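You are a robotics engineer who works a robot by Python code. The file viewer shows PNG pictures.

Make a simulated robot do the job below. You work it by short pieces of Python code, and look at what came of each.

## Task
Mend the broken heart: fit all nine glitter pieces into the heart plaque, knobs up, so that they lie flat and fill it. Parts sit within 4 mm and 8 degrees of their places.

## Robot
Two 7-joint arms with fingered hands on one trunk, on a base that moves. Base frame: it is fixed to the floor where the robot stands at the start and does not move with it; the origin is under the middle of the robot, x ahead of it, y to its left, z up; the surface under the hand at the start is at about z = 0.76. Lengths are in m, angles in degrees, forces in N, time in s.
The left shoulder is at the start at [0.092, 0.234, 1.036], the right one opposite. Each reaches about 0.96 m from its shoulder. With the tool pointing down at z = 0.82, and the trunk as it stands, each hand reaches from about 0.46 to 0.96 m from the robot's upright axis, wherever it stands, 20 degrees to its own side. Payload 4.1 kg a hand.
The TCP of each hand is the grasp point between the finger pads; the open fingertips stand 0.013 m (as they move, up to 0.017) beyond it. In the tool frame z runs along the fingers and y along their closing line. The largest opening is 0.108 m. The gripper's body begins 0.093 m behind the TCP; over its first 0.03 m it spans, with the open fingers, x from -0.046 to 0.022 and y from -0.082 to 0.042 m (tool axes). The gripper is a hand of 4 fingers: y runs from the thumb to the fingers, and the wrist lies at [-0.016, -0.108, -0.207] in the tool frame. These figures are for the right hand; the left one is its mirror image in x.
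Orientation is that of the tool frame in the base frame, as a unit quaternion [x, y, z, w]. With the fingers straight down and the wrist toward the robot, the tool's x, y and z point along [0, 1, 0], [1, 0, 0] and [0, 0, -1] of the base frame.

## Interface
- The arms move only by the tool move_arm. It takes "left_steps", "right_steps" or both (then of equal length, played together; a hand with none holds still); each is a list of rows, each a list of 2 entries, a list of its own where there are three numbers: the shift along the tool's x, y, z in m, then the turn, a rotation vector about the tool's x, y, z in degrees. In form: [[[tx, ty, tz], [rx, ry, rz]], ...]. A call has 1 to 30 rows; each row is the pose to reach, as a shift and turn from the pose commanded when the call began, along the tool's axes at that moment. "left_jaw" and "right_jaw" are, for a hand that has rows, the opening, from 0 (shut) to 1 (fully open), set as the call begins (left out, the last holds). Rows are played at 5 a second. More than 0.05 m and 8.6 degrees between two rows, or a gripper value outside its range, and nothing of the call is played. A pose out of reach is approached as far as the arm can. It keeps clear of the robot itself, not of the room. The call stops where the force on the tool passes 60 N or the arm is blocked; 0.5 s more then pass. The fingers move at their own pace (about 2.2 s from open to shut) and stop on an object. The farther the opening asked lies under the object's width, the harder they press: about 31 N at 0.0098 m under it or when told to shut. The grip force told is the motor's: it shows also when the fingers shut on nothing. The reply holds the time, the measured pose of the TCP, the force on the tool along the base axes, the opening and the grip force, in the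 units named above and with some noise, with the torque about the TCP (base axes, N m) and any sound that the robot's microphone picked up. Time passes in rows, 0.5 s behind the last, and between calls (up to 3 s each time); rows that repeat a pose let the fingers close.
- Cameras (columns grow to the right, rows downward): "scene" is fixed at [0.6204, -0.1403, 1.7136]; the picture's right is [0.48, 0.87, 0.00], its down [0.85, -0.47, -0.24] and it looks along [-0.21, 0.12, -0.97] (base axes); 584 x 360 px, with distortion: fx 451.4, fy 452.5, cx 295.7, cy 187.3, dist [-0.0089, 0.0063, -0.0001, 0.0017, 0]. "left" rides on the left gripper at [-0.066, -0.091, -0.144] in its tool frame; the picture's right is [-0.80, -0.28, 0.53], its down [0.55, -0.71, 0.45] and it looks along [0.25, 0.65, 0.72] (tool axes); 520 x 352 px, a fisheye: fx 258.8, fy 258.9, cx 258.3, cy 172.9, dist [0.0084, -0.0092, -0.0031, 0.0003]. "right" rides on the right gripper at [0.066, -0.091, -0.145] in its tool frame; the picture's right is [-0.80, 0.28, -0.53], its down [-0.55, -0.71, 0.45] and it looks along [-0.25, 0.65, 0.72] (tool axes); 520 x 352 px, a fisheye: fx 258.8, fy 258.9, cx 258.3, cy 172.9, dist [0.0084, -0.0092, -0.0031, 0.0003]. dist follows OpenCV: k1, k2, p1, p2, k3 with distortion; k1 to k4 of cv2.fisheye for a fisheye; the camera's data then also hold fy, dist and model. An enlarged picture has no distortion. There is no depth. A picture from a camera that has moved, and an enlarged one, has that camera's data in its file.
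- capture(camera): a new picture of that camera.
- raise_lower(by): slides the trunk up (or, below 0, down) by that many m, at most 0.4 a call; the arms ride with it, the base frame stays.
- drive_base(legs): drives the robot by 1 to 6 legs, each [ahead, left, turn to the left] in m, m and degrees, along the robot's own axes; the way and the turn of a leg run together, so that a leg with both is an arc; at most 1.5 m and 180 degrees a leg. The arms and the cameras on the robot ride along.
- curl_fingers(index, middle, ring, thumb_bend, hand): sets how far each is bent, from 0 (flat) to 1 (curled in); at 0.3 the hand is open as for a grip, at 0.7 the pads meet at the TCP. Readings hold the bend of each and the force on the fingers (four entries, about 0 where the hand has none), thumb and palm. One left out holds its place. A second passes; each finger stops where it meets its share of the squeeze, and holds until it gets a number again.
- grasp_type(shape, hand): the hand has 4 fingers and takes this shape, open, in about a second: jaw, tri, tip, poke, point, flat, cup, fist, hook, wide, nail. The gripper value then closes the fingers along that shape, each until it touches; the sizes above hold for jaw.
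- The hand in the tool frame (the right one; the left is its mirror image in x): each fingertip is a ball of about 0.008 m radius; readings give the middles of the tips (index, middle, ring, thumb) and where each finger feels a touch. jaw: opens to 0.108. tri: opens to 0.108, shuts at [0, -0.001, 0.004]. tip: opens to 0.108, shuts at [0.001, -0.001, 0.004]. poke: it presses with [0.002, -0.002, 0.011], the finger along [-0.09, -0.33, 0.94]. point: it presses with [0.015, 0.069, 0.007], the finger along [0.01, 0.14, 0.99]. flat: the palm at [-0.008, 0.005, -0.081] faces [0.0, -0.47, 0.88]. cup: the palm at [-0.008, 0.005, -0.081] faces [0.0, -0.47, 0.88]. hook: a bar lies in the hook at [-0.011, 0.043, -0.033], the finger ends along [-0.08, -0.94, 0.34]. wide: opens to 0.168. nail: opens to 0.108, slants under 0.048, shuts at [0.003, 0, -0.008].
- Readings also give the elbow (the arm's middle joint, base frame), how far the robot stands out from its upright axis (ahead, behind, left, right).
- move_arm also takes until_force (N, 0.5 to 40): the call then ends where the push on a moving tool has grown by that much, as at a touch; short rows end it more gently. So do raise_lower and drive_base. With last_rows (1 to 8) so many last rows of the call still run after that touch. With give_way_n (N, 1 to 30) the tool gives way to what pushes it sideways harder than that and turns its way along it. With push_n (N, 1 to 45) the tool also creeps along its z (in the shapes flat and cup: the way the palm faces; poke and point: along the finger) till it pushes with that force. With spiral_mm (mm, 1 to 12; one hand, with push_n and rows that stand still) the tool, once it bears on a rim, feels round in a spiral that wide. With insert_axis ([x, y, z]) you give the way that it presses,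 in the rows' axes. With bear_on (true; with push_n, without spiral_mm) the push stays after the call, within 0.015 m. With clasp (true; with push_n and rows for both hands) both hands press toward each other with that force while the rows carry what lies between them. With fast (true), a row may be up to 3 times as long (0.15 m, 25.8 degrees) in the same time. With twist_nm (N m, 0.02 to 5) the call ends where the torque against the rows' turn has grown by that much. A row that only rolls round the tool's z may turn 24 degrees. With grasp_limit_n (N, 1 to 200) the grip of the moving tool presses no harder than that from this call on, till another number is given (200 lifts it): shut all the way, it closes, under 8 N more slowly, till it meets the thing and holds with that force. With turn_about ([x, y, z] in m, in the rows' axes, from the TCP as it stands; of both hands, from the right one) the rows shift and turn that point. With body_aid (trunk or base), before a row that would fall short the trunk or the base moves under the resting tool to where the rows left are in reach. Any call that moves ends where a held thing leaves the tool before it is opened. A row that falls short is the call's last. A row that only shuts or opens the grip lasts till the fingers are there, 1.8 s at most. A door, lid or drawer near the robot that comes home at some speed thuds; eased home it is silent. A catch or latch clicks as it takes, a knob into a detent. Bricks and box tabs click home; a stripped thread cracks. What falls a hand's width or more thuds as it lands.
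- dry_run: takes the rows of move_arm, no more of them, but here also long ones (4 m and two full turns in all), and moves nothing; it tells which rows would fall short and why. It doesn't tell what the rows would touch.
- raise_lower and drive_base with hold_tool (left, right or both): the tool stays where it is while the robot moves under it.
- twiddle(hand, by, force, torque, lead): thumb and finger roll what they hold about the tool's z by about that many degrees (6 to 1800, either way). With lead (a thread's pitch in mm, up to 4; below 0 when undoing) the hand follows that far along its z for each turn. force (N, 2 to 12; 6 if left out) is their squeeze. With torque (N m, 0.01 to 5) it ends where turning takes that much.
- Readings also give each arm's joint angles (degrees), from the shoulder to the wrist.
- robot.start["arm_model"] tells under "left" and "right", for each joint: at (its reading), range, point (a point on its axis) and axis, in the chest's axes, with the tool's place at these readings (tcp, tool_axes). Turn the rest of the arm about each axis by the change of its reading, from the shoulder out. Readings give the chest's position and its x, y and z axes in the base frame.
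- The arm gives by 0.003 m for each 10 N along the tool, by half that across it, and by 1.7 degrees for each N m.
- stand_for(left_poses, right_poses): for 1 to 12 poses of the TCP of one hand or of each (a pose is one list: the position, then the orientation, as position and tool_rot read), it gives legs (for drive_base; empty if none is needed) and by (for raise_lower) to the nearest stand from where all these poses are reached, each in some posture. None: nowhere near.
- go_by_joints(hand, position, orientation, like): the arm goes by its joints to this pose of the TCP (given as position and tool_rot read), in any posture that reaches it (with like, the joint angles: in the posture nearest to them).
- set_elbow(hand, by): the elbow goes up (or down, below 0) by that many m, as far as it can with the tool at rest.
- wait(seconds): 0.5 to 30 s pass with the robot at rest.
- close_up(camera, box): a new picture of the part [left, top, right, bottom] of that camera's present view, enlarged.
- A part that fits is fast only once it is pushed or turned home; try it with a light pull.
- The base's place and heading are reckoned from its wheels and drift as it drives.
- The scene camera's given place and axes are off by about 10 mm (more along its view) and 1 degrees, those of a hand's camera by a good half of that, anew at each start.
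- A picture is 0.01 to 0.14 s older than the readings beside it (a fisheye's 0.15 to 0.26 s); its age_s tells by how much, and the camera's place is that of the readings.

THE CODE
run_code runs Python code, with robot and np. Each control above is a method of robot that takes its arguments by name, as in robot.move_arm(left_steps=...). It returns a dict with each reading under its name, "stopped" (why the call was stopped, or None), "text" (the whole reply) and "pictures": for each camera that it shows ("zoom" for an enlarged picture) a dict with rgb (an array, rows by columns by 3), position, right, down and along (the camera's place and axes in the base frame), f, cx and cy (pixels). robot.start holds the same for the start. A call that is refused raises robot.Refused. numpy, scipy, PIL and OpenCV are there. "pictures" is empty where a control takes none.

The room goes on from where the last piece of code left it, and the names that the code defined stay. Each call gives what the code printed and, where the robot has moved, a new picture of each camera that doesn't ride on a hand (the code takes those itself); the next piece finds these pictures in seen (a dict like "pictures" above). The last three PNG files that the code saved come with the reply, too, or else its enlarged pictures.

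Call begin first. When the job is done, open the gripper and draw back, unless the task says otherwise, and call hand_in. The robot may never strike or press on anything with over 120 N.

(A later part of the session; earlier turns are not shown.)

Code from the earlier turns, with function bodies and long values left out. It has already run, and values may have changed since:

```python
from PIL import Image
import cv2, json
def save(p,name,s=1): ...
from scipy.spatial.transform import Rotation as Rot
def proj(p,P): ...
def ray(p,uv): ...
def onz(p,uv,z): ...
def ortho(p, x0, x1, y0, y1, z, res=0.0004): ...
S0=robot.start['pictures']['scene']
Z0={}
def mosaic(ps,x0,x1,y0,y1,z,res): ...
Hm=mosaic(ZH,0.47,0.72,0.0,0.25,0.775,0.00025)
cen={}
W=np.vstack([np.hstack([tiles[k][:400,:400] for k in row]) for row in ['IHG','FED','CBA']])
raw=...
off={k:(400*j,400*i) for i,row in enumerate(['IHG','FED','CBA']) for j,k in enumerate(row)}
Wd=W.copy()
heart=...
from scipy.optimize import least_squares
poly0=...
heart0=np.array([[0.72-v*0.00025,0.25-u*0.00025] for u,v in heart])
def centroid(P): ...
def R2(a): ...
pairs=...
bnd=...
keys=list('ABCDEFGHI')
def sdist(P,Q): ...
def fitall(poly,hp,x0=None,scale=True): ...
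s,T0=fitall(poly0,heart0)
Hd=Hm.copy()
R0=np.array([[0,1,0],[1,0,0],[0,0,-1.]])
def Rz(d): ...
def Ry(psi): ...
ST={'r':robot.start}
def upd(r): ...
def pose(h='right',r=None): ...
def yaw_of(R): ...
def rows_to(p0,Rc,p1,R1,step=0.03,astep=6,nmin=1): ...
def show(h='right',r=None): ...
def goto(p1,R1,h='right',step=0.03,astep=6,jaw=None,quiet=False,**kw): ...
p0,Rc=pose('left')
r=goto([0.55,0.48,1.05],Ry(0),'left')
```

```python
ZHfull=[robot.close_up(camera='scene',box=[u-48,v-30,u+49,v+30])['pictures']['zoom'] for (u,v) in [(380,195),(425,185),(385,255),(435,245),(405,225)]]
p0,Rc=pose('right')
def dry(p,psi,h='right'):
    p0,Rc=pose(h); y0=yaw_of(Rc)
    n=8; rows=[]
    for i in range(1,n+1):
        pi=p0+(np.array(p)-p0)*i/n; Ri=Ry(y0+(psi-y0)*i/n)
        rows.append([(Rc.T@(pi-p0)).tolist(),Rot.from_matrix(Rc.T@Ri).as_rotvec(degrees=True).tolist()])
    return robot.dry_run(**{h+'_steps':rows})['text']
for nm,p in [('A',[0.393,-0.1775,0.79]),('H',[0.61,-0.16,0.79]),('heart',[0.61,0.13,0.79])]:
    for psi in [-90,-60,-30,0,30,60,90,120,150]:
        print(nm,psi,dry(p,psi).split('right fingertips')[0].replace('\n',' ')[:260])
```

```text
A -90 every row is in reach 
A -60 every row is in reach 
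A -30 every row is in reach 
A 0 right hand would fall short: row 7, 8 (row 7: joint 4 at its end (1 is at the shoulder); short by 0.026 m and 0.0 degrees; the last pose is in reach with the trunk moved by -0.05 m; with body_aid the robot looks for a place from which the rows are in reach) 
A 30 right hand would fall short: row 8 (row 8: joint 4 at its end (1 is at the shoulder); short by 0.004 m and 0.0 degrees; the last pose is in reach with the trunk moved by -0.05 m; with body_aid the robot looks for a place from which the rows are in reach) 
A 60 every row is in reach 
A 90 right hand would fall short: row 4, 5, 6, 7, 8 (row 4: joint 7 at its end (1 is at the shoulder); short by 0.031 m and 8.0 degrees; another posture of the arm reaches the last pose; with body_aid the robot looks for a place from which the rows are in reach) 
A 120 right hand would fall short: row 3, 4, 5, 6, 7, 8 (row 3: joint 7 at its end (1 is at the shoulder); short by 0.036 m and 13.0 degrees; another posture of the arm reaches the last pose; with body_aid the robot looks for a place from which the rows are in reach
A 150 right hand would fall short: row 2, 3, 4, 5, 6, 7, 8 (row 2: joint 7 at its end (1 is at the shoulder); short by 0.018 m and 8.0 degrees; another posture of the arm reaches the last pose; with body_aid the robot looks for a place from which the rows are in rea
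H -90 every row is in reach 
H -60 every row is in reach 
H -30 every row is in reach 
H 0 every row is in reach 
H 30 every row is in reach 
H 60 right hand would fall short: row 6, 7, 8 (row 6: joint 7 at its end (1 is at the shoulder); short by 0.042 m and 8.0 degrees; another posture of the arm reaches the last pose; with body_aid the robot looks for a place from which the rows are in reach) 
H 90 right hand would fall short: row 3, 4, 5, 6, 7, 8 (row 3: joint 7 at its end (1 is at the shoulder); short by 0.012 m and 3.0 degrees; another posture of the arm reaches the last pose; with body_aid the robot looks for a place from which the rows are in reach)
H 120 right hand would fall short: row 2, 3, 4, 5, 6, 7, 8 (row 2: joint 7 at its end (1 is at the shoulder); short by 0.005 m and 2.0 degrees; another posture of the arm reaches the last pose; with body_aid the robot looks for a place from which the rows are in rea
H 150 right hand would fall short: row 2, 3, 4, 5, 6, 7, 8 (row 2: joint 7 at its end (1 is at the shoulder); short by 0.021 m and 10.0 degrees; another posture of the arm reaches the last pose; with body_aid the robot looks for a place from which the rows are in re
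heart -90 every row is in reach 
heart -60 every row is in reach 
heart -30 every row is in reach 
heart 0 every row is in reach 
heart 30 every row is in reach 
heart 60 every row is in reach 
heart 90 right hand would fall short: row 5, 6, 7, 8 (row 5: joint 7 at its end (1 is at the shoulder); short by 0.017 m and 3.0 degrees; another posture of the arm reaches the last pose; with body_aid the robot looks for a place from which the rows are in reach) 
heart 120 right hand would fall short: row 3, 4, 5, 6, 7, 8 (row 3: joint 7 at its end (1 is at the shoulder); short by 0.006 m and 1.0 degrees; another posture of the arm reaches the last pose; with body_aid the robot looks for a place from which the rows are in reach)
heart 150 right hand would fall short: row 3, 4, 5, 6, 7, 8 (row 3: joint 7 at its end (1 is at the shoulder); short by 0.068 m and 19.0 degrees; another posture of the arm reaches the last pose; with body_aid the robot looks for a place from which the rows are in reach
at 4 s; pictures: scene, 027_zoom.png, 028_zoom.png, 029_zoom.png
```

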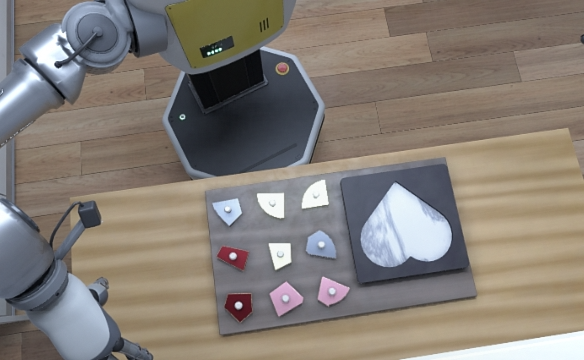

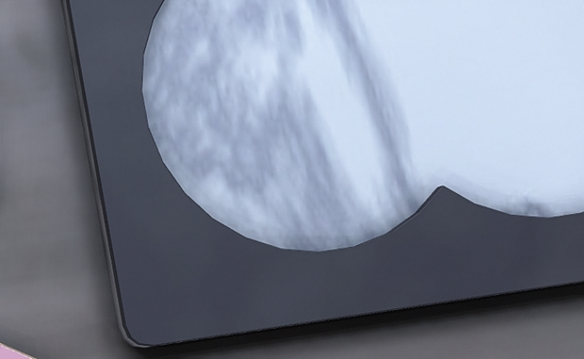

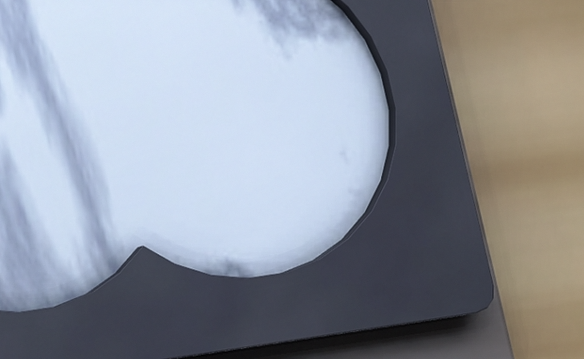

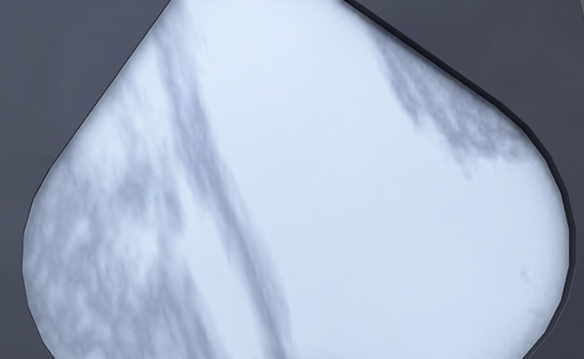

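```python
goto([0.56,-0.2,0.92],Ry(-10))
for sh in ['tip','tri']:
    r=upd(robot.grasp_type(shape=sh,hand='right'))
    for jaw in [0.3,0.13]:
        r=upd(robot.move_arm(right_steps=[[[0,0,0],[0,0,0]]]*3,right_jaw=jaw))
        print(sh,jaw,r['right_opening'],r['right_fingertips'],r['right_bend'])
    save(robot.capture(camera='right')['pictures']['right'],sh+'.png',2)
print(r['text'])
```

```text
right p [ 0.5606 -0.1992  0.9203] yaw -9.8 tilt [ 0.1 -0.2] F [0.1, -0.2, -0.4] open 0.1075 gf 0.1 stop None
tip 0.3 0.0316 [[0.0002, 0.0226, 0.0038], [-0.0092, -0.0041, -0.0507], [-0.0269, -0.0068, -0.0595], [-0.0019, -0.0248, 0.0033]] [0.58, 0.93, 0.95, 0.58]
tip 0.13 0.0137 [[0.0007, 0.0127, 0.004], [-0.0092, -0.0041, -0.0507], [-0.0266, -0.008, -0.0598], [-0.0004, -0.0157, 0.0034]] [0.66, 0.93, 0.95, 0.65]
tri 0.3 0.0344 [[0.0093, 0.0242, 0.004], [-0.0094, 0.024, 0.0041], [-0.0273, -0.008, -0.0587], [-0.0014, -0.0241, 0.003]] [0.58, 0.58, 0.95, 0.57]
tri 0.13 0.0135 [[0.0104, 0.0133, 0.0035], [-0.0096, 0.0145, 0.0036], [-0.0271, -0.007, -0.06], [0.0001, -0.0149, 0.0031]] [0.65, 0.65, 0.95, 0.65]
t: 16.1
left_position: [0.5487, 0.4804, 1.0506]
left_tool_rot: [0.707, 0.707, 0.0, 0.0]
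left_force: [0.8, 0.3, 0.1]
left_mean force: [-0.05, -0.06, 0.01]
left_ft_torque: [0.01, -0.01, -0.02]
left_opening: 0.1073
left_gripper_force: 0.1
left_shape: jaw
left_bend: [0.3, 0.3, 0.3, 0.3]
left_finger forces: [0.0, 0.0, 0.1, 0.0, 0.1, 0.0]
left_fingertips: [[-0.0092, 0.0606, 0.0044], [0.0102, 0.0623, 0.0038], [0.0286, 0.0624, 0.0001], [0.0075, -0.0609, 0.0021]]
left_joint angles: [58.7, 105.2, -34.1, 116.4, 94.7, -72.5, 35.5]
left_elbow: [0.1282, 0.5987, 1.1505]
right_position: [0.5606, -0.2008, 0.9209]
right_tool_rot: [0.765, 0.644, -0.001, 0.002]
right_force: [-0.1, -0.2, -0.7]
right_mean force: [-0.34, 0.08, 0.02]
right_ft_torque: [0.02, 0.03, 0.0]
right_opening: 0.0135
right_gripper_force: 0.1
right_shape: tri
right_bend: [0.65, 0.65, 0.95, 0.65]
right_finger forces: [0.0, 0.1, 0.1, 0.0, 0.0, 0.0]
right_fingertips: [[0.0104, 0.0133, 0.0035], [-0.0096, 0.0145, 0.0036], [-0.0271, -0.007, -0.06], [0.0001, -0.0149, 0.0031]]
right_joint angles: [69.6, 63.0, -39.4, 118.3, -116.7, 101.9, -110.6]
right_elbow: [0.3641, -0.5056, 1.0362]
right joints allow a turn about the tool's z of: [310.0, -50.0]
trunk travel left (down, up): [-0.525, 0.415]
robot x, y, heading: [-0.0034, 0.0015, 0.1]
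stands out: [0.631, 0.289, 0.68, 0.583]
chest position: [0.0035, -0.0007, 1.0205]
chest axes: [[1.0, 0.0, -0.0033], [0.0, 1.0, -0.0008], [0.0033, 0.0008, 1.0]]
at 16 s; pictures: scene, tip.png, tri.png
```

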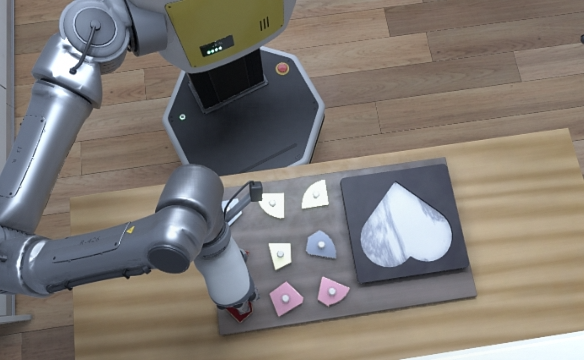

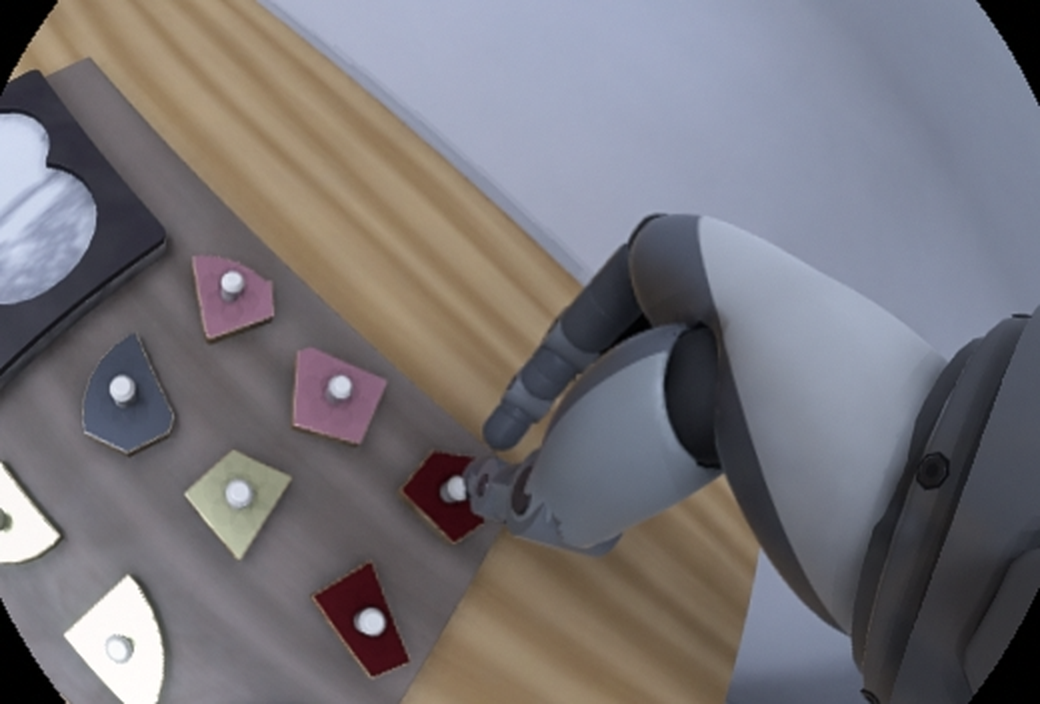

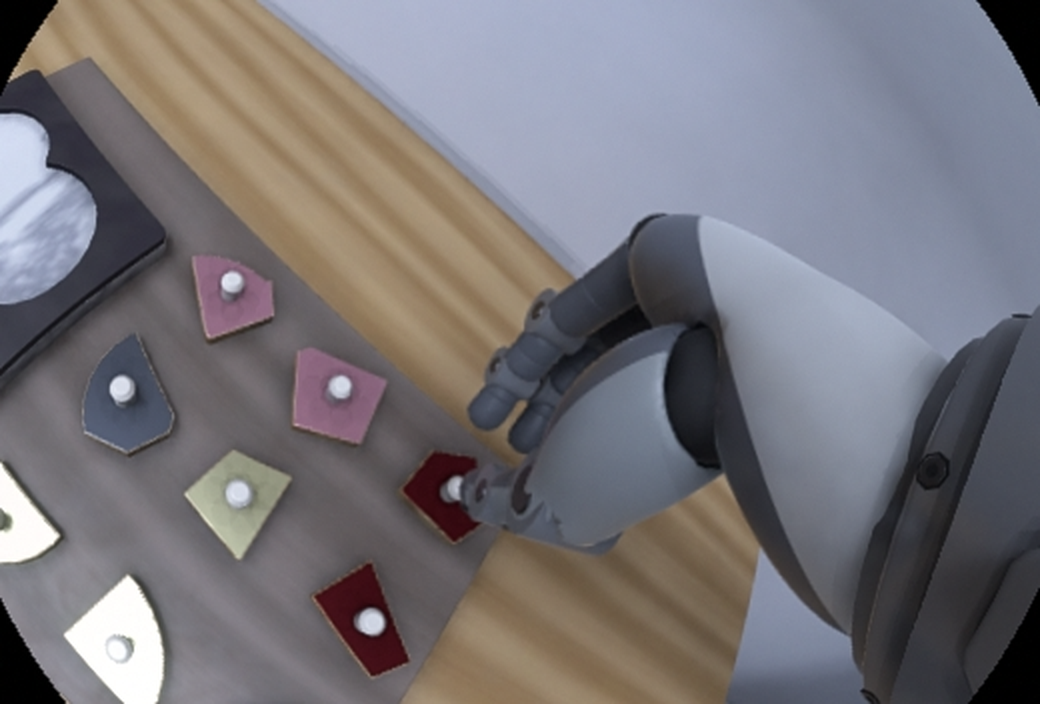

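```python
P=[];Q=[];C=[]
for i in range(8):
    r=robot.capture(camera='right'); c=r['pictures']['right']
    if i==0: print(r.keys())
    C.append(np.r_[c['position'],c['along']])
print(np.array(C).round(4))
for i in range(6):
    r=robot.wait(seconds=0.5); print(r['right_position'],r['right_tool_rot'],r['chest position'])
upd(r)
z=robot.close_up(camera='right',box=[80,115,200,230])['pictures']['zoom']; print({k:(v if k!='rgb' else v.shape) for k,v in z.items()}); save(z,'a.png',2)
z=robot.close_up(camera='right',box=[75,115,161,173])['pictures']['zoom']; print({k:(v if k!='rgb' else v.shape) for k,v in z.items()}); save(z,'b.png',2)
z=robot.close_up(camera='right',box=[10,90,96,148])['pictures']['zoom']; save(z,'c.png',2)
```

```text
dict_keys(['stopped', 'text', 'taken', 'pictures'])
[[ 0.4819 -0.1192  1.0649  0.599  -0.3592 -0.7157]
 [ 0.4819 -0.1192  1.0649  0.599  -0.3592 -0.7157]
 [ 0.4819 -0.1192  1.0649  0.599  -0.3592 -0.7157]
 [ 0.4819 -0.1192  1.0649  0.599  -0.3592 -0.7157]
 [ 0.4819 -0.1192  1.0649  0.599  -0.3592 -0.7157]
 [ 0.4819 -0.1192  1.0649  0.599  -0.3592 -0.7157]
 [ 0.4819 -0.1192  1.0649  0.599  -0.3592 -0.7157]
 [ 0.4819 -0.1192  1.0649  0.599  -0.3592 -0.7157]]
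[0.5606, -0.2008, 0.9209] [0.765, 0.644, -0.001, 0.002] [0.0035, -0.0007, 1.0205]
[0.5606, -0.2008, 0.9209] [0.765, 0.644, -0.001, 0.002] [0.0035, -0.0007, 1.0205]
[0.5606, -0.2008, 0.9209] [0.765, 0.644, -0.001, 0.002] [0.0035, -0.0007, 1.0205]
[0.5606, -0.2008, 0.9209] [0.765, 0.644, -0.001, 0.002] [0.0035, -0.0007, 1.0205]
[0.5606, -0.2008, 0.9209] [0.765, 0.644, -0.001, 0.002] [0.0035, -0.0007, 1.0205]
[0.5606, -0.2008, 0.9209] [0.765, 0.644, -0.001, 0.002] [0.0035, -0.0007, 1.0205]
{'position': array([ 0.4819, -0.1192,  1.0649]), 'right': array([ 0.1415, -0.8322,  0.5361]), 'down': array([-0.7883, -0.4224, -0.4476]), 'along': array([ 0.5989, -0.3592, -0.7157]), 'f': 851.8, 'cx': 715.0, 'cy': 261.5, 'age_s': 0.235, 'rgb': (520, 520, 3)}
{'position': array([ 0.4819, -0.1192,  1.0649]), 'right': array([ 0.1415, -0.8322,  0.5361]), 'down': array([-0.7883, -0.4224, -0.4476]), 'along': array([ 0.5989, -0.3592, -0.7157]), 'f': 1085.7, 'cx': 948.1, 'cy': 409.2, 'age_s': 0.235, 'rgb': (520, 520, 3)}
at 19 s; pictures: scene, a.png, b.png, c.png
```

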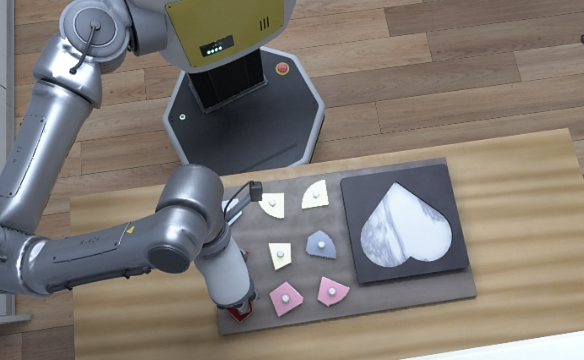

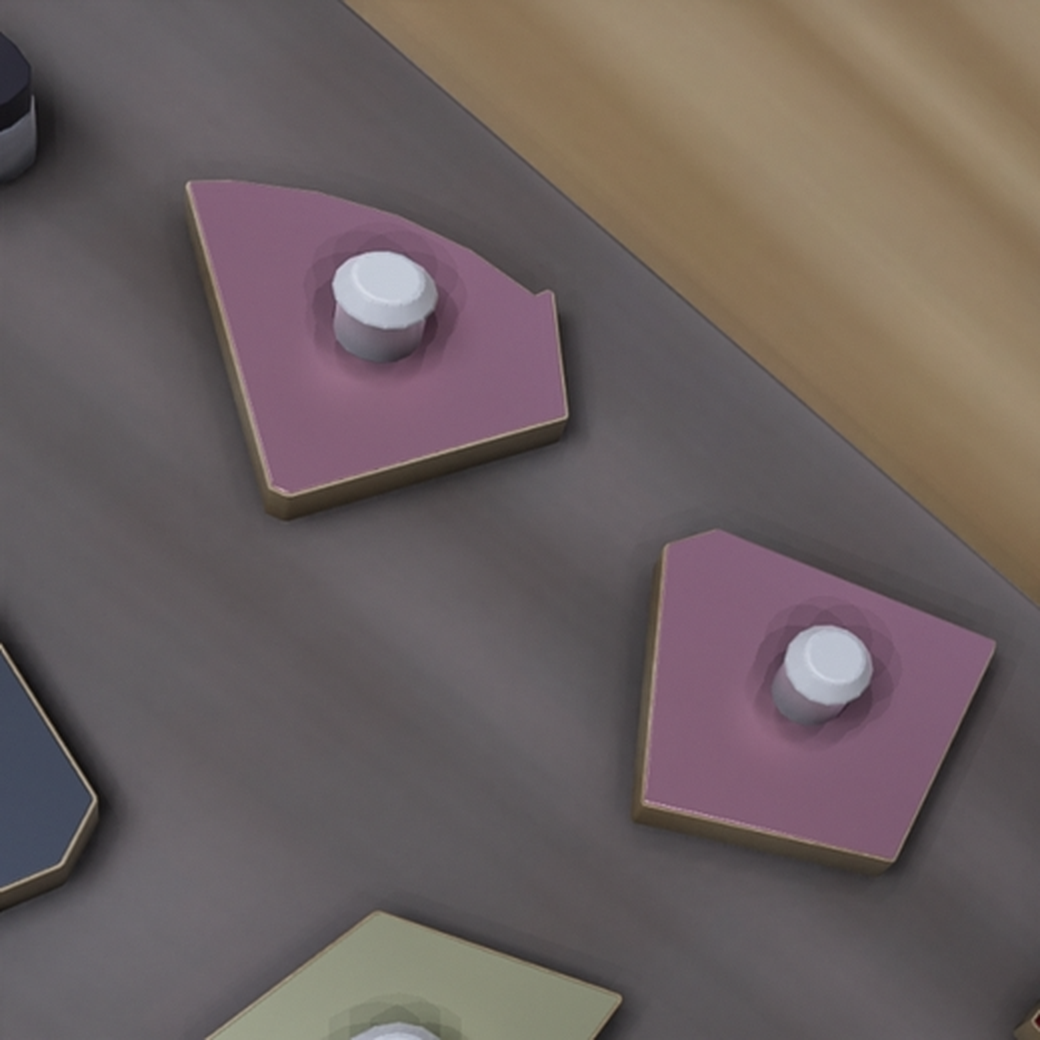

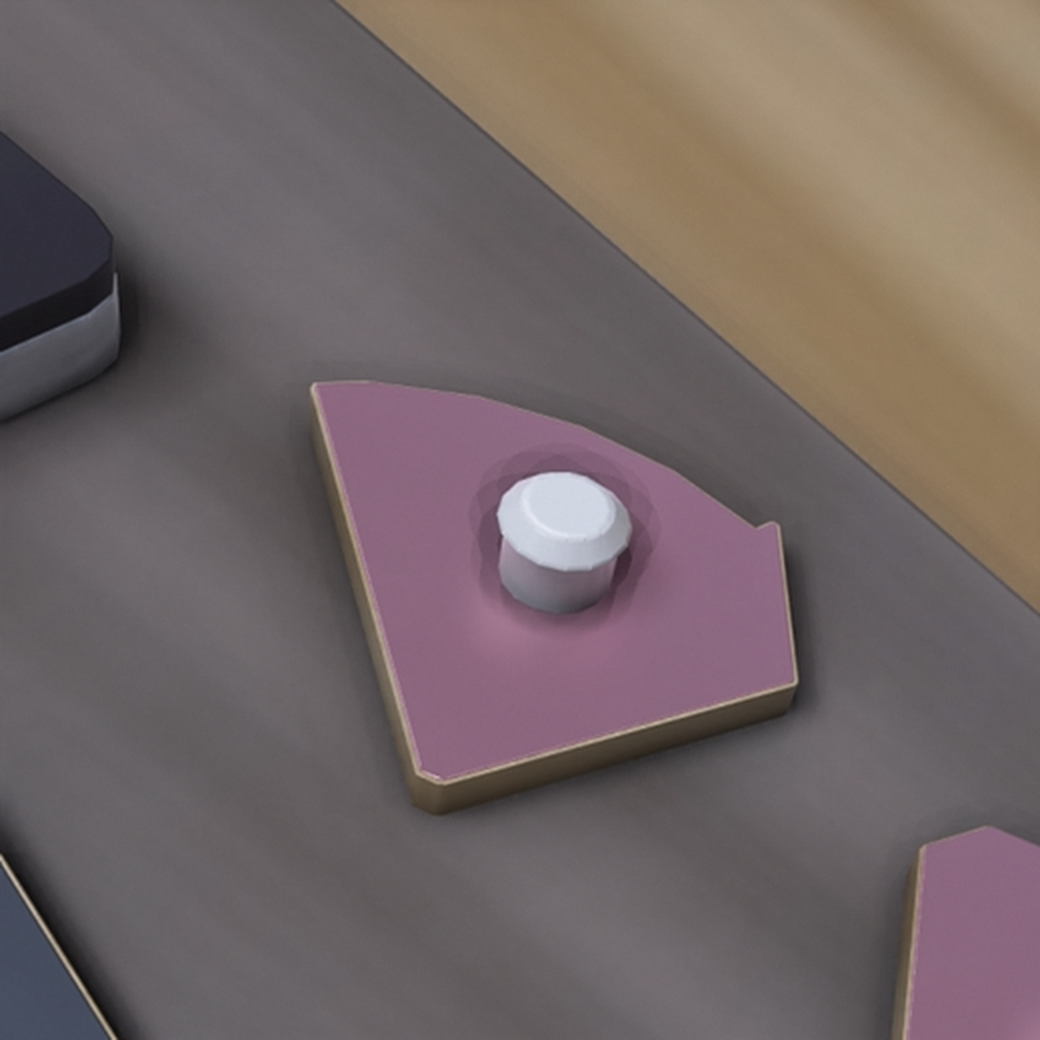

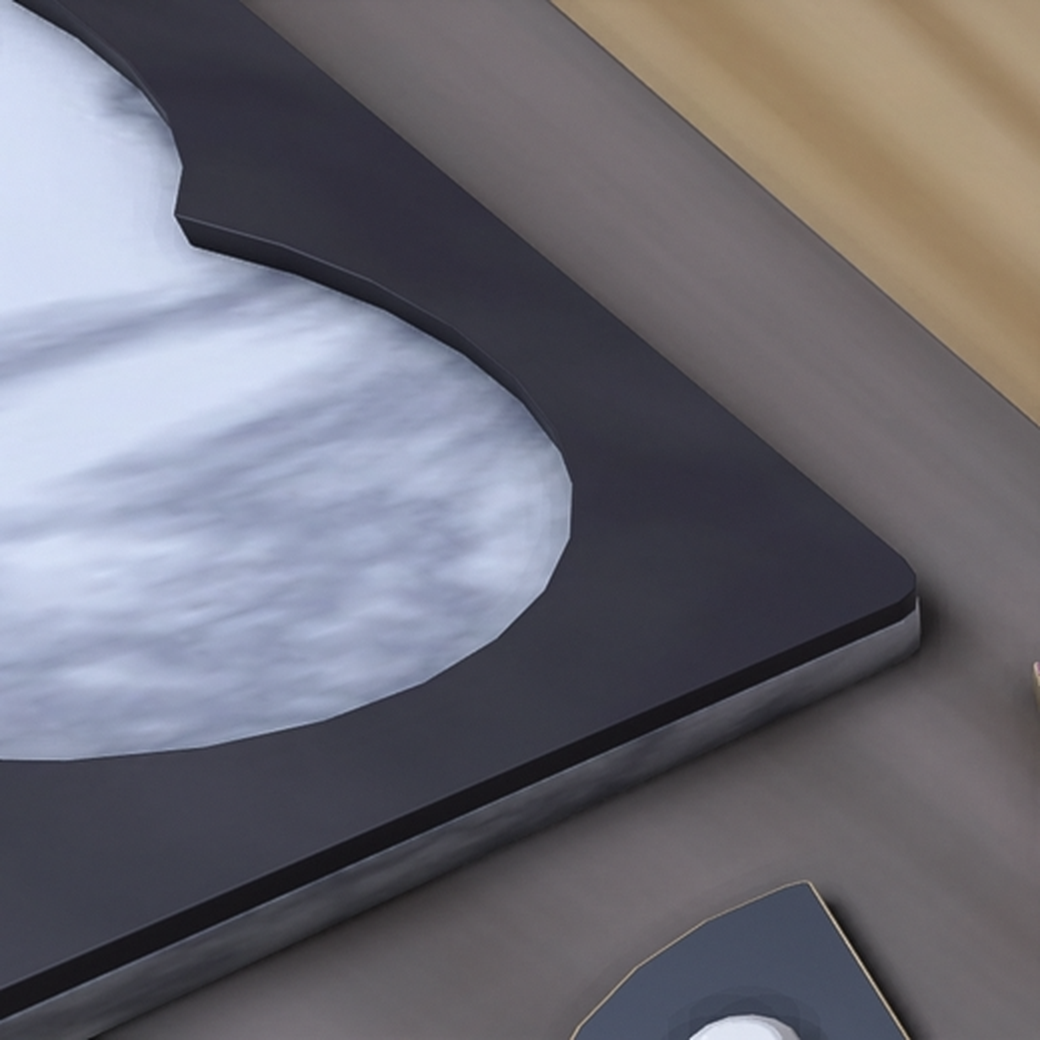

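```python
def zoom_at(cam,pic,P,rad,minw=60):
    P=np.asarray(P,float)
    ring=P+rad*np.array([[np.cos(a),np.sin(a),0] for a in np.linspace(0,6.28,12)])
    uv=proj(pic,ring); lo=uv.min(0); hi=uv.max(0); c=(lo+hi)/2; w=np.maximum(hi-lo,minw)
    h_,w_=pic['rgb'].shape[:2]
    b=[max(0,c[0]-w[0]/2),max(0,c[1]-w[1]/2),min(w_,c[0]+w[0]/2),min(h_,c[1]+w[1]/2)]
    return robot.close_up(camera=cam,box=[int(round(x)) for x in b])['pictures']['zoom']
VIEWS=[]
def collect(tag):
    r=ST['r']; p,R=pose()
    full=robot.capture(camera='right')['pictures']['right']
    v={'p':p,'R':R,'full':full,'z':{},'tag':tag}
    tg={k:np.r_[centroid(poly0[k]),0.772] for k in keys}
    tg['tip']=np.r_[heart0[0],0.775]; tg['notch']=np.r_[heart0[15],0.775]; tg['L']=np.r_[heart0[23],0.775]; tg['Rr']=np.r_[heart0[6],0.775]
    for k,P in tg.items():
        uv=proj(full,P)
        if 45<uv[0]<260 and 35<uv[1]<320 and np.hypot(uv[0]-258,uv[1]-173)<230:
            v['z'][k]=zoom_at('right',full,P,0.055)
    VIEWS.append(v); print(tag,list(v['z'])); return v
collect(0)
for i,(p,psi) in enumerate([([0.56,-0.24,0.85],20),([0.52,-0.26,0.86],-30),([0.50,-0.24,0.86],-70),([0.60,-0.12,0.84],-40),([0.62,-0.10,0.86],25),([0.62,0.03,0.85],0),([0.62,0.08,0.86],45),([0.60,0.03,0.87],-60)]):
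    goto(p,Ry(psi)); collect(i+1)
W=np.vstack([np.hstack([VIEWS[3*i+j]['full']['rgb'] for j in range(3)]) for i in range(3)]); Image.fromarray(W).save('w.png')
```

```text
0 ['E', 'F', 'G', 'H', 'I']
right p [ 0.5604 -0.2386  0.8499] yaw 19.8 tilt [0.3 0.2] F [-0.1, -0.3, -1.0] open 0.0136 gf 0.2 stop None
1 ['D', 'E', 'F', 'G', 'H', 'I', 'Rr']
right p [ 0.5197 -0.2611  0.8599] yaw -30.0 tilt [-0.   0.3] F [-0.4, 0.4, -0.4] open 0.0136 gf 0.0 stop None
2 ['D', 'E', 'G', 'H']
right p [ 0.499  -0.2398  0.859 ] yaw -70.1 tilt [-0.1 -0.2] F [-0.2, 0.3, -0.3] open 0.0136 gf 0.0 stop None
3 ['D', 'E', 'G', 'H']
right p [ 0.602  -0.1192  0.8409] yaw -39.8 tilt [-0.6 -0.4] F [0.2, 0.7, -0.9] open 0.0136 gf 0.0 stop None
4 ['E', 'H', 'I', 'Rr']
right p [ 0.6187 -0.1006  0.8608] yaw 25.2 tilt [0.7 0.5] F [0.8, 0.2, 0.4] open 0.0136 gf 0.1 stop None
5 ['F', 'H', 'I', 'notch', 'L', 'Rr']
right p [0.6212 0.0308 0.8492] yaw -0.2 tilt [-0.2 -0.3] F [0.5, -0.3, 0.5] open 0.0136 gf 0.1 stop None
6 ['notch', 'L', 'Rr']
right p [0.6174 0.0803 0.8602] yaw 44.8 tilt [0.1 0.3] F [-0.1, -0.4, -0.2] open 0.0136 gf 0.1 stop None
7 ['tip', 'notch', 'L', 'Rr']
right p [0.6006 0.0299 0.8702] yaw -59.9 tilt [-0.2 -0.1] F [0.6, -0.2, -0.9] open 0.0136 gf 0.1 stop None
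8 ['I', 'notch', 'Rr']
at 38 s; pictures: scene, w.png
```

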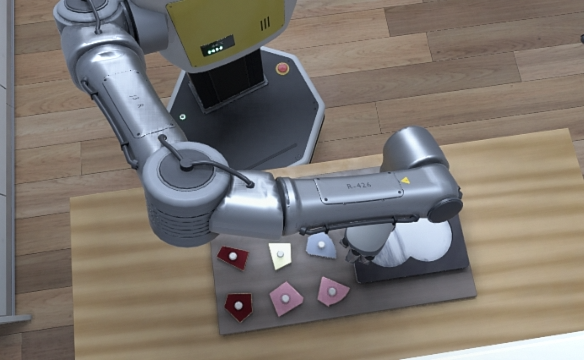

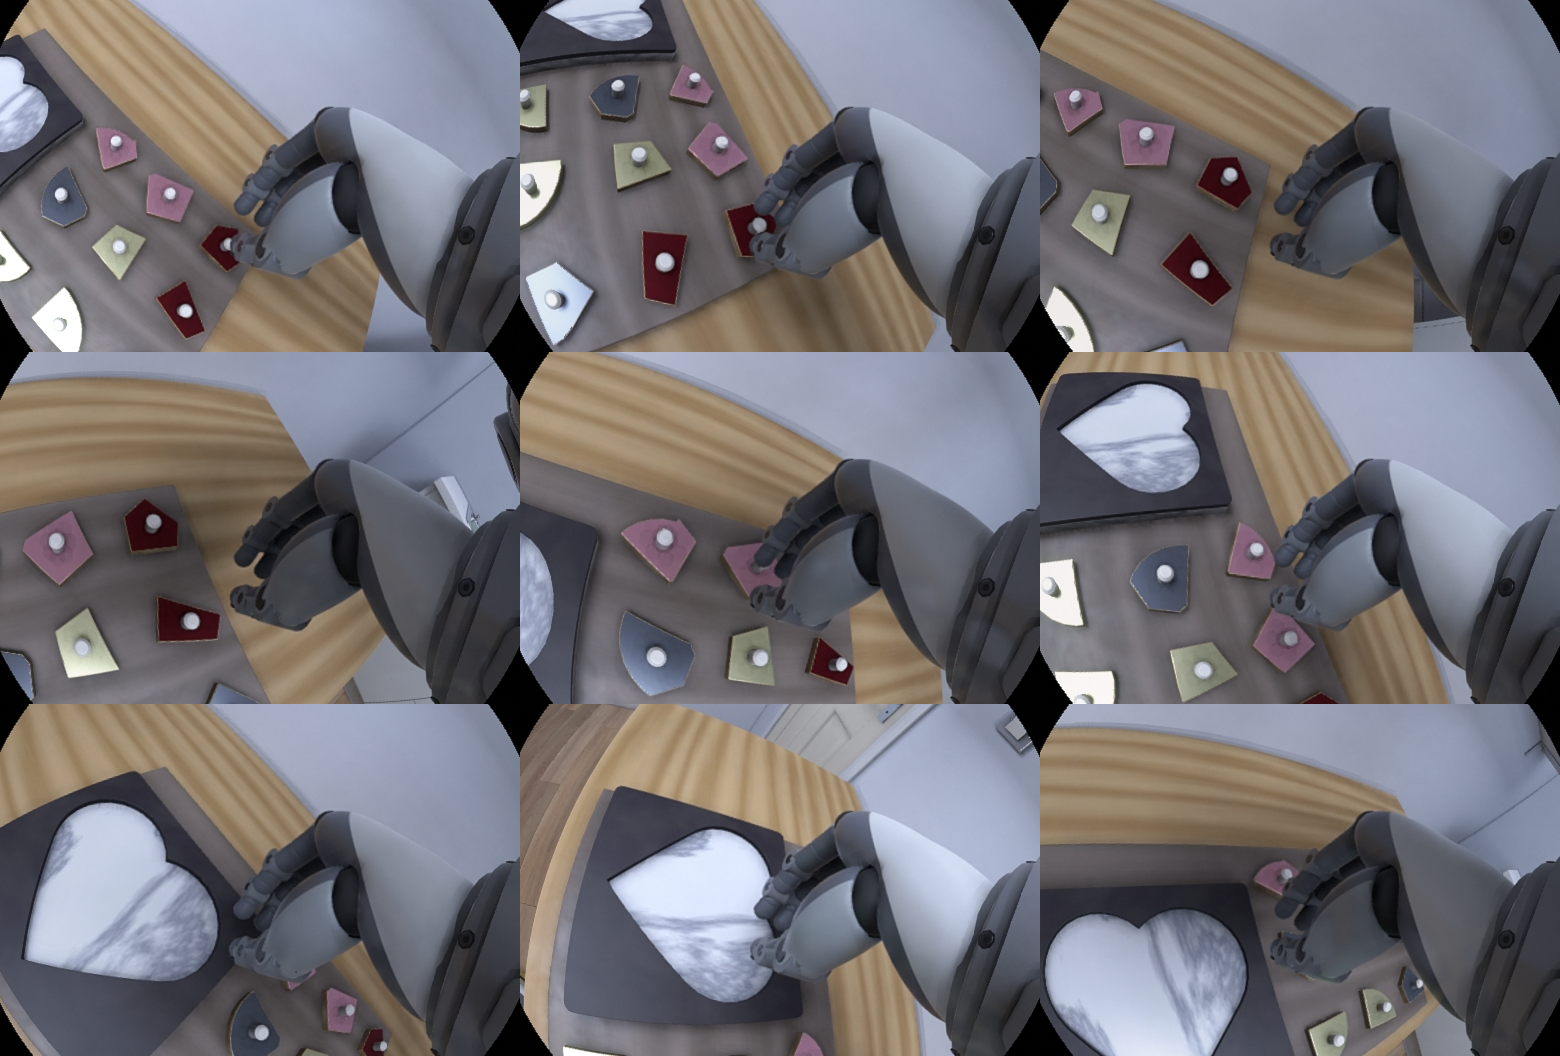

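```python
clk={0:dict(I=(116,142),H=(170,193),F=(61,194),E=(119,246),D=(185,311),B=(60,324)),
1:dict(I=(695,77),F=(618,86),C=(525,96),H=(721,143),E=(639,155),B=(528,183),G=(759,225),D=(665,262),A=(552,299)),
2:dict(I=(1076,97),H=(1146,134),G=(1230,175),E=(1099,213),D=(1200,269)),
3:dict(H=(56,541),G=(153,522),E=(81,647),D=(191,621)),
4:dict(I=(665,538),F=(656,657),E=(760,658),D=(841,664)),
5:dict(I=(1257,549),F=(1165,573),C=(1048,586),H=(1291,638),E=(1202,670)),
6:dict(F=(261,1032),H=(349,1010),G=(383,1046)),
8:dict(I=(1286,874),C=(1341,1040),B=(1385,1007),A=(1419,984))}
sk=dict(A=(178,171),B=(538,169),C=(897,167),D=(176,529),E=(539,527),F=(900,540),G=(180,891),H=(533,891),I=(897,891))
def corr(p,d):
    # d: shift (cam axes) and rotvec (cam axes)
    M=np.c_[p['right'],p['down'],p['along']]
    U,_,Vt=np.linalg.svd(M); M=U@Vt
    M2=M@Rot.from_rotvec(d[3:6]).as_matrix(); q=dict(p)
    q['position']=p['position']+M@d[:3]; q['right'],q['down'],q['along']=M2.T
    return q
def res(x):
    he=x[:6]; sc=x[6:12]; K=x[12:30].reshape(9,2); zk=x[30]; r=[]
    for i,d in clk.items():
        c=corr(VIEWS[i]['full'],he)
        for k,uv in d.items():
            r+=list((proj(c,np.r_[K[keys.index(k)],zk])-(np.array(uv)-[520*(i%3),352*(i//3)]))/1.0)
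    for j,k in enumerate(keys):
        uv=np.array(sk[k])-[360*(j%3)-112,358*(j//3)]
        r+=list((proj(corr(Z0[k],sc),np.r_[K[j],zk])-uv)/2)
    r+=list(he/np.r_[[.005]*3,[.01]*3])+list(sc/np.r_[[.01]*3,[.018]*3])
    return np.array(r)
x0=np.r_[np.zeros(12),np.array([centroid(poly0[k]) for k in keys]).ravel(),0.785]
s=least_squares(res,x0,x_scale=0.001); x=s.x
print(np.sqrt(np.mean(s.fun**2)),x[:6].round(4),x[6:12].round(4),x[30]); print(x[12:30].reshape(9,2).round(4))
print(s.fun.round(1))
he=x[:6].copy(); sc=x[6:12].copy(); KN=dict(zip(keys,x[12:30].reshape(9,2))); zk=x[30]
```

```text
1.0147583449589535 [ 0.004   0.0026  0.0041 -0.0039 -0.0104 -0.0041] [ 0.0027  0.0037  0.0004 -0.0057  0.0047 -0.0212] 0.7810534886302626
[[ 0.405  -0.176 ]
 [ 0.4371 -0.0865]
 [ 0.4635  0.0035]
 [ 0.4989 -0.2085]
 [ 0.5402 -0.1202]
 [ 0.5636 -0.0369]
 [ 0.5914 -0.2416]
 [ 0.6237 -0.1527]
 [ 0.6553 -0.0629]]
[-0.4  0.   0.3  1.   0.1  0.9  0.2  1.1  0.7  0.  -0.4  1.2  0.8  1.4
  1.1  0.3 -0.2  1.3  1.9 -0.   0.4 -0.5 -0.6 -1.5  0.7  0.6 -0.8 -0.1
 -0.8  0.  -0.4 -0.2  0.6 -0.8  0.1 -1.2  0.5 -1.7 -0.7 -1.4 -0.9  1.5
 -1.  -0.3  0.8  1.6 -0.1 -0.7  2.1  1.   1.2 -0.3  1.3  1.6  1.9  2.6
 -1.  -0.5 -0.1 -0.7  0.1  0.1 -0.7 -0.4  0.4 -1.2 -2.5  0.8  0.   0.4
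 -0.1  0.8 -2.7 -1.1 -3.7 -0.6  0.9 -2.1  0.1 -2.5  0.1 -0.4 -0.2  0.
 -0.9 -0.6  0.1  0.6  0.6  0.8  0.3  0.8 -0.3 -0.9 -0.2  0.1  0.4 -0.4
  0.8  0.5  0.8 -0.4 -1.  -0.4  0.3  0.4  0.  -0.3  0.3 -1.2]
at 38 s; pictures: none, as the robot has not moved
```

```python
from scipy.ndimage import map_coordinates, gaussian_filter1d
def sample(p,uv):
    im=np.asarray(p['rgb']).astype(np.float32)
    sh=uv.shape[:-1]; u=uv.reshape(-1,1,2).astype(np.float32)
    out=np.stack([map_coordinates(im[...,c],[u[:,0,1],u[:,0,0]],order=1,cval=np.nan) for c in range(3)],-1)
    return out.reshape(*sh,3)
def edge_samples(P,sp=0.002,margin=0.0015):
    # P: n x 2 clockwise seen from above; returns idx, t, outward normals
    idx=[];ts=[]
    for i in range(len(P)):
        L=np.linalg.norm(P[(i+1)%len(P)]-P[i])
        if L<2*margin+0.0005: continue
        n=max(1,int((L-2*margin)/sp)+1)
        for t in (np.linspace(margin/L,1-margin/L,n) if n>1 else [0.5]): idx.append(i);ts.append(t)
    return np.array(idx),np.array(ts)
def edge_geo(P,idx,ts):
    a=P[idx]; b=P[(idx+1)%len(P)]; e=b-a; e=e/np.linalg.norm(e,axis=1,keepdims=True)
    return a+(b-a)*ts[:,None], np.c_[-e[:,1],e[:,0]]
def find_piece_edges(p,P,T,rng=0.003,thr=14):
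    # P local polygon, T(pts2d)->3d ; first strong colour change from the inside
    idx,ts=edge_samples(P); q,n=edge_geo(P,idx,ts); tg=np.c_[n[:,1],-n[:,0]]
    ss=np.arange(-rng,rng,0.00005)
    pr=0
    for o in (-0.0005,0,0.0005):
        pr=pr+sample(p,proj(p,T((q+o*tg)[:,None]+ss[None,:,None]*n[:,None])))/3
    out=[]
    for j in range(len(idx)):
        a=pr[j]
        if np.isnan(a).any(): continue
        a=gaussian_filter1d(a,1.5,axis=0); g=np.linalg.norm(a[8:]-a[:-8],axis=1)
        m=np.where((g[1:-1]>max(thr,0.25*g.max()))&(g[1:-1]>=g[:-2])&(g[1:-1]>=g[2:]))[0]
        if len(m)==0: continue
        s_=ss[m[0]+1+4]
        out.append((idx[j],*proj(p,T(q[j]+s_*n[j])),s_,*a[:10].mean(0)))
    return np.array(out)
def onplane(z): return lambda q: np.concatenate([q,np.full(q.shape[:-1]+(1,),z)],-1)
zp=0.765
sc_poly={}
for k in keys:
    uv=proj(Z0[k],onplane(0.775)(poly0[k])); sc_poly[k]=onz(corr(Z0[k],sc),uv,zp)[:,:2]
tl=[]
for i,v in enumerate(VIEWS):
    for k in v['z']:
        if k in keys:
            c=centroid(sc_poly[k]); im,_=ortho(corr(v['z'][k],he),c[0]-.05,c[0]+.05,c[1]-.05,c[1]+.05,zp,0.0004); im=im[:250,:250].copy()
            q=np.c_[(c[1]+.05-sc_poly[k][:,1]),(c[0]+.05-sc_poly[k][:,0])]/0.0004
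            cv2.polylines(im,[q.astype(np.int32)],True,(0,255,0),1); cv2.putText(im,f'{i}{k}',(5,20),0,0.6,(255,255,0),1); tl.append(im)
while len(tl)%6: tl.append(tl[0]*0)
Image.fromarray(np.vstack([np.hstack(tl[i:i+6]) for i in range(0,len(tl),6)])).save('w.png')
```

```text
at 38 s; pictures: w.png
```

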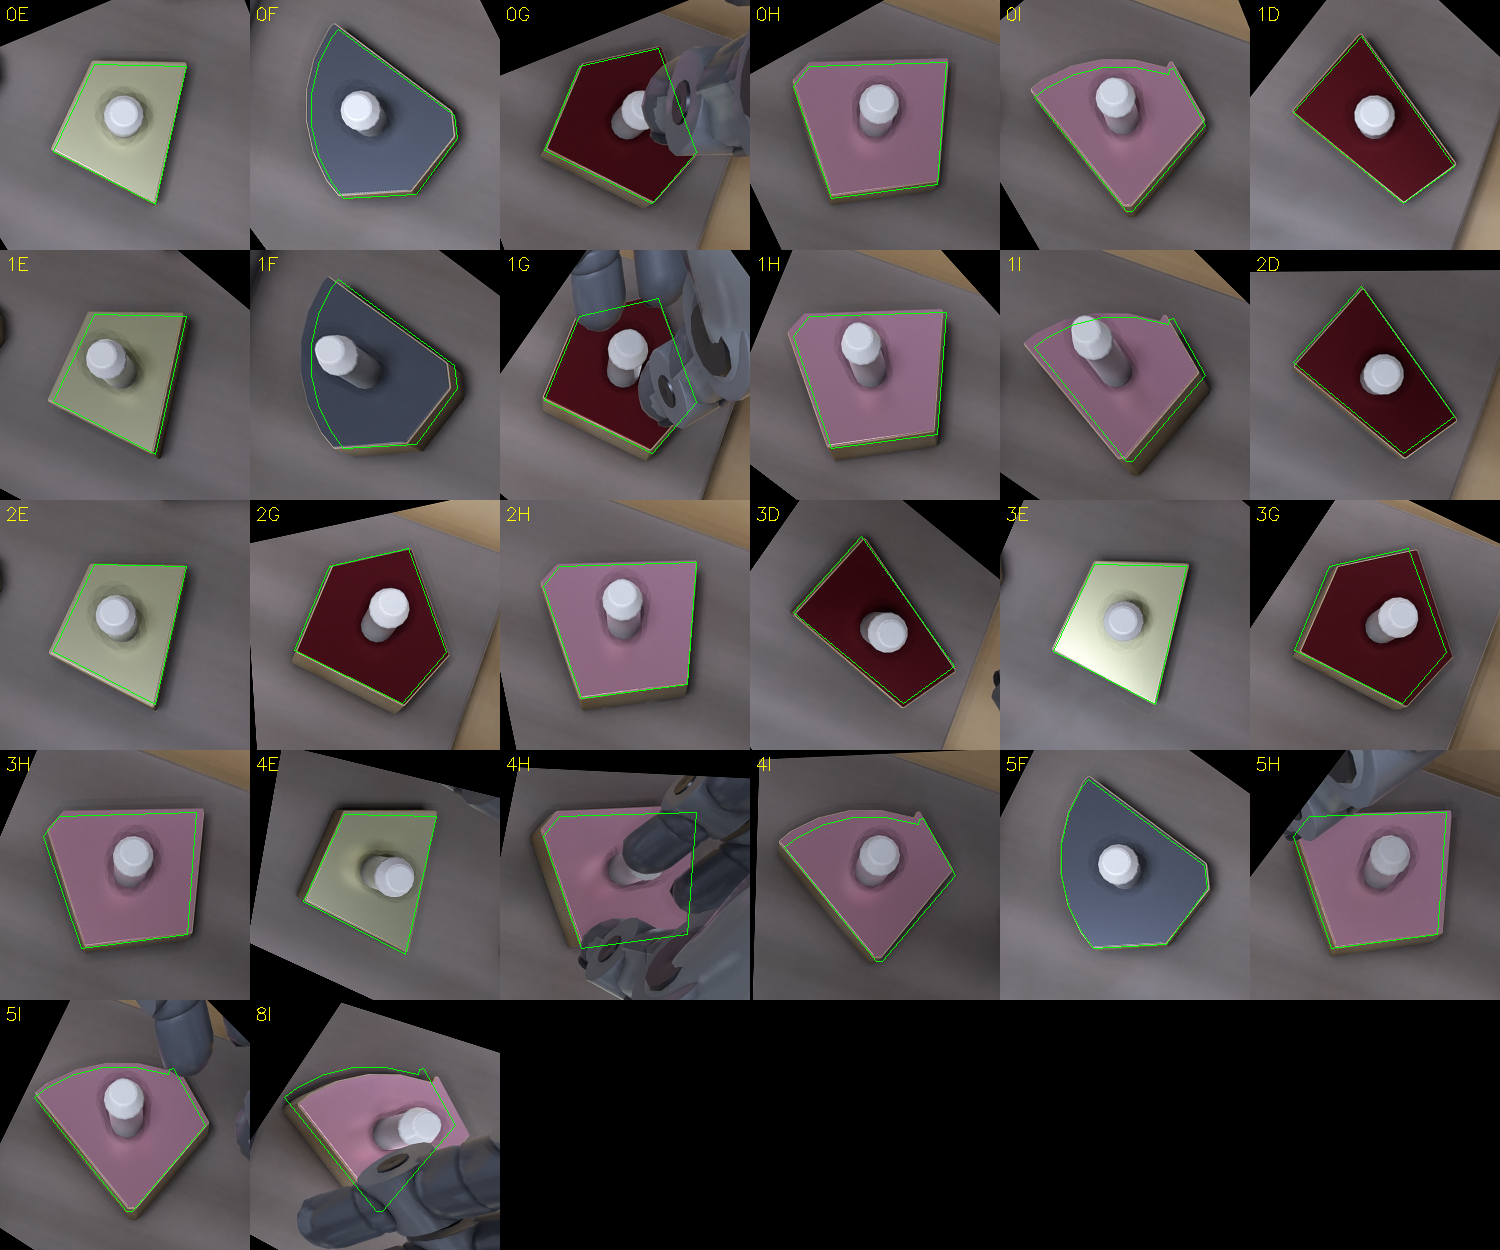

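```python
def offset_poly(P,d):
    e=np.roll(P,-1,0)-P; e/=np.linalg.norm(e,axis=1,keepdims=True); n=np.c_[-e[:,1],e[:,0]]; m=np.roll(n,1,0)
    return P+d*(n+m)/(1+(n*m).sum(1))[:,None]
def heart_poly(h):
    x,y,th,a,d=h
    t=np.linspace(0,np.pi,15); c=np.array([a*3/(2*np.sqrt(2))/1.0*1,0])
    u=np.array([1,-1])/np.sqrt(2); w=np.array([1,1])/np.sqrt(2)
    right=[a*u+a/2*w-a/2*np.cos(s)*w+a/2*np.sin(s)*u for s in t]
    left=[p*np.array([1,-1]) for p in right[-2::-1]]
    P=np.array([np.zeros(2)]+right+left)[::-1]; P=np.roll(P,1,0)  # order as 'heart'?
    P=np.array([np.zeros(2)]+right+left)
    return P,
def heart_poly(h):
    x,y,th,a,d=h
    u=np.array([1,-1])/np.sqrt(2); w=np.array([1,1])/np.sqrt(2)
    right=[a*u+a/2*w-a/2*np.cos(s)*w+a/2*np.sin(s)*u for s in np.linspace(0,np.pi,15)]
    left=[p*np.array([1,-1]) for p in right[-2::-1]]
    P=np.array([np.zeros(2)]+right+left)   # counter-clockwise
    P=offset_poly(P,-d)
    return (P-[a*0.9,0])@R2(th).T+[x,y]
hs=onz(corr(S0,sc),proj(S0,onplane(0.775)(heart0)),0.773)[:,:2]
s=least_squares(lambda h:(heart_poly(h)-hs).ravel()*1000,[0.61,0.13,-0.36,0.112,0.001],x_scale=0.001); hp=s.x
print(hp,np.sqrt(np.mean(s.fun**2)))
print('orientation piece',np.cross(poly0['E'][1]-poly0['E'][0],poly0['E'][2]-poly0['E'][1]),'heart',np.cross(hs[1]-hs[0],hs[2]-hs[1]))
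```

```text
[ 0.61413576  0.13524206 -0.34830452  0.11301051  0.00085236] 0.519925289310437
orientation piece -0.0019955000000000007 heart 0.00013094964052965004
at 38 s; pictures: none, as the robot has not moved
```

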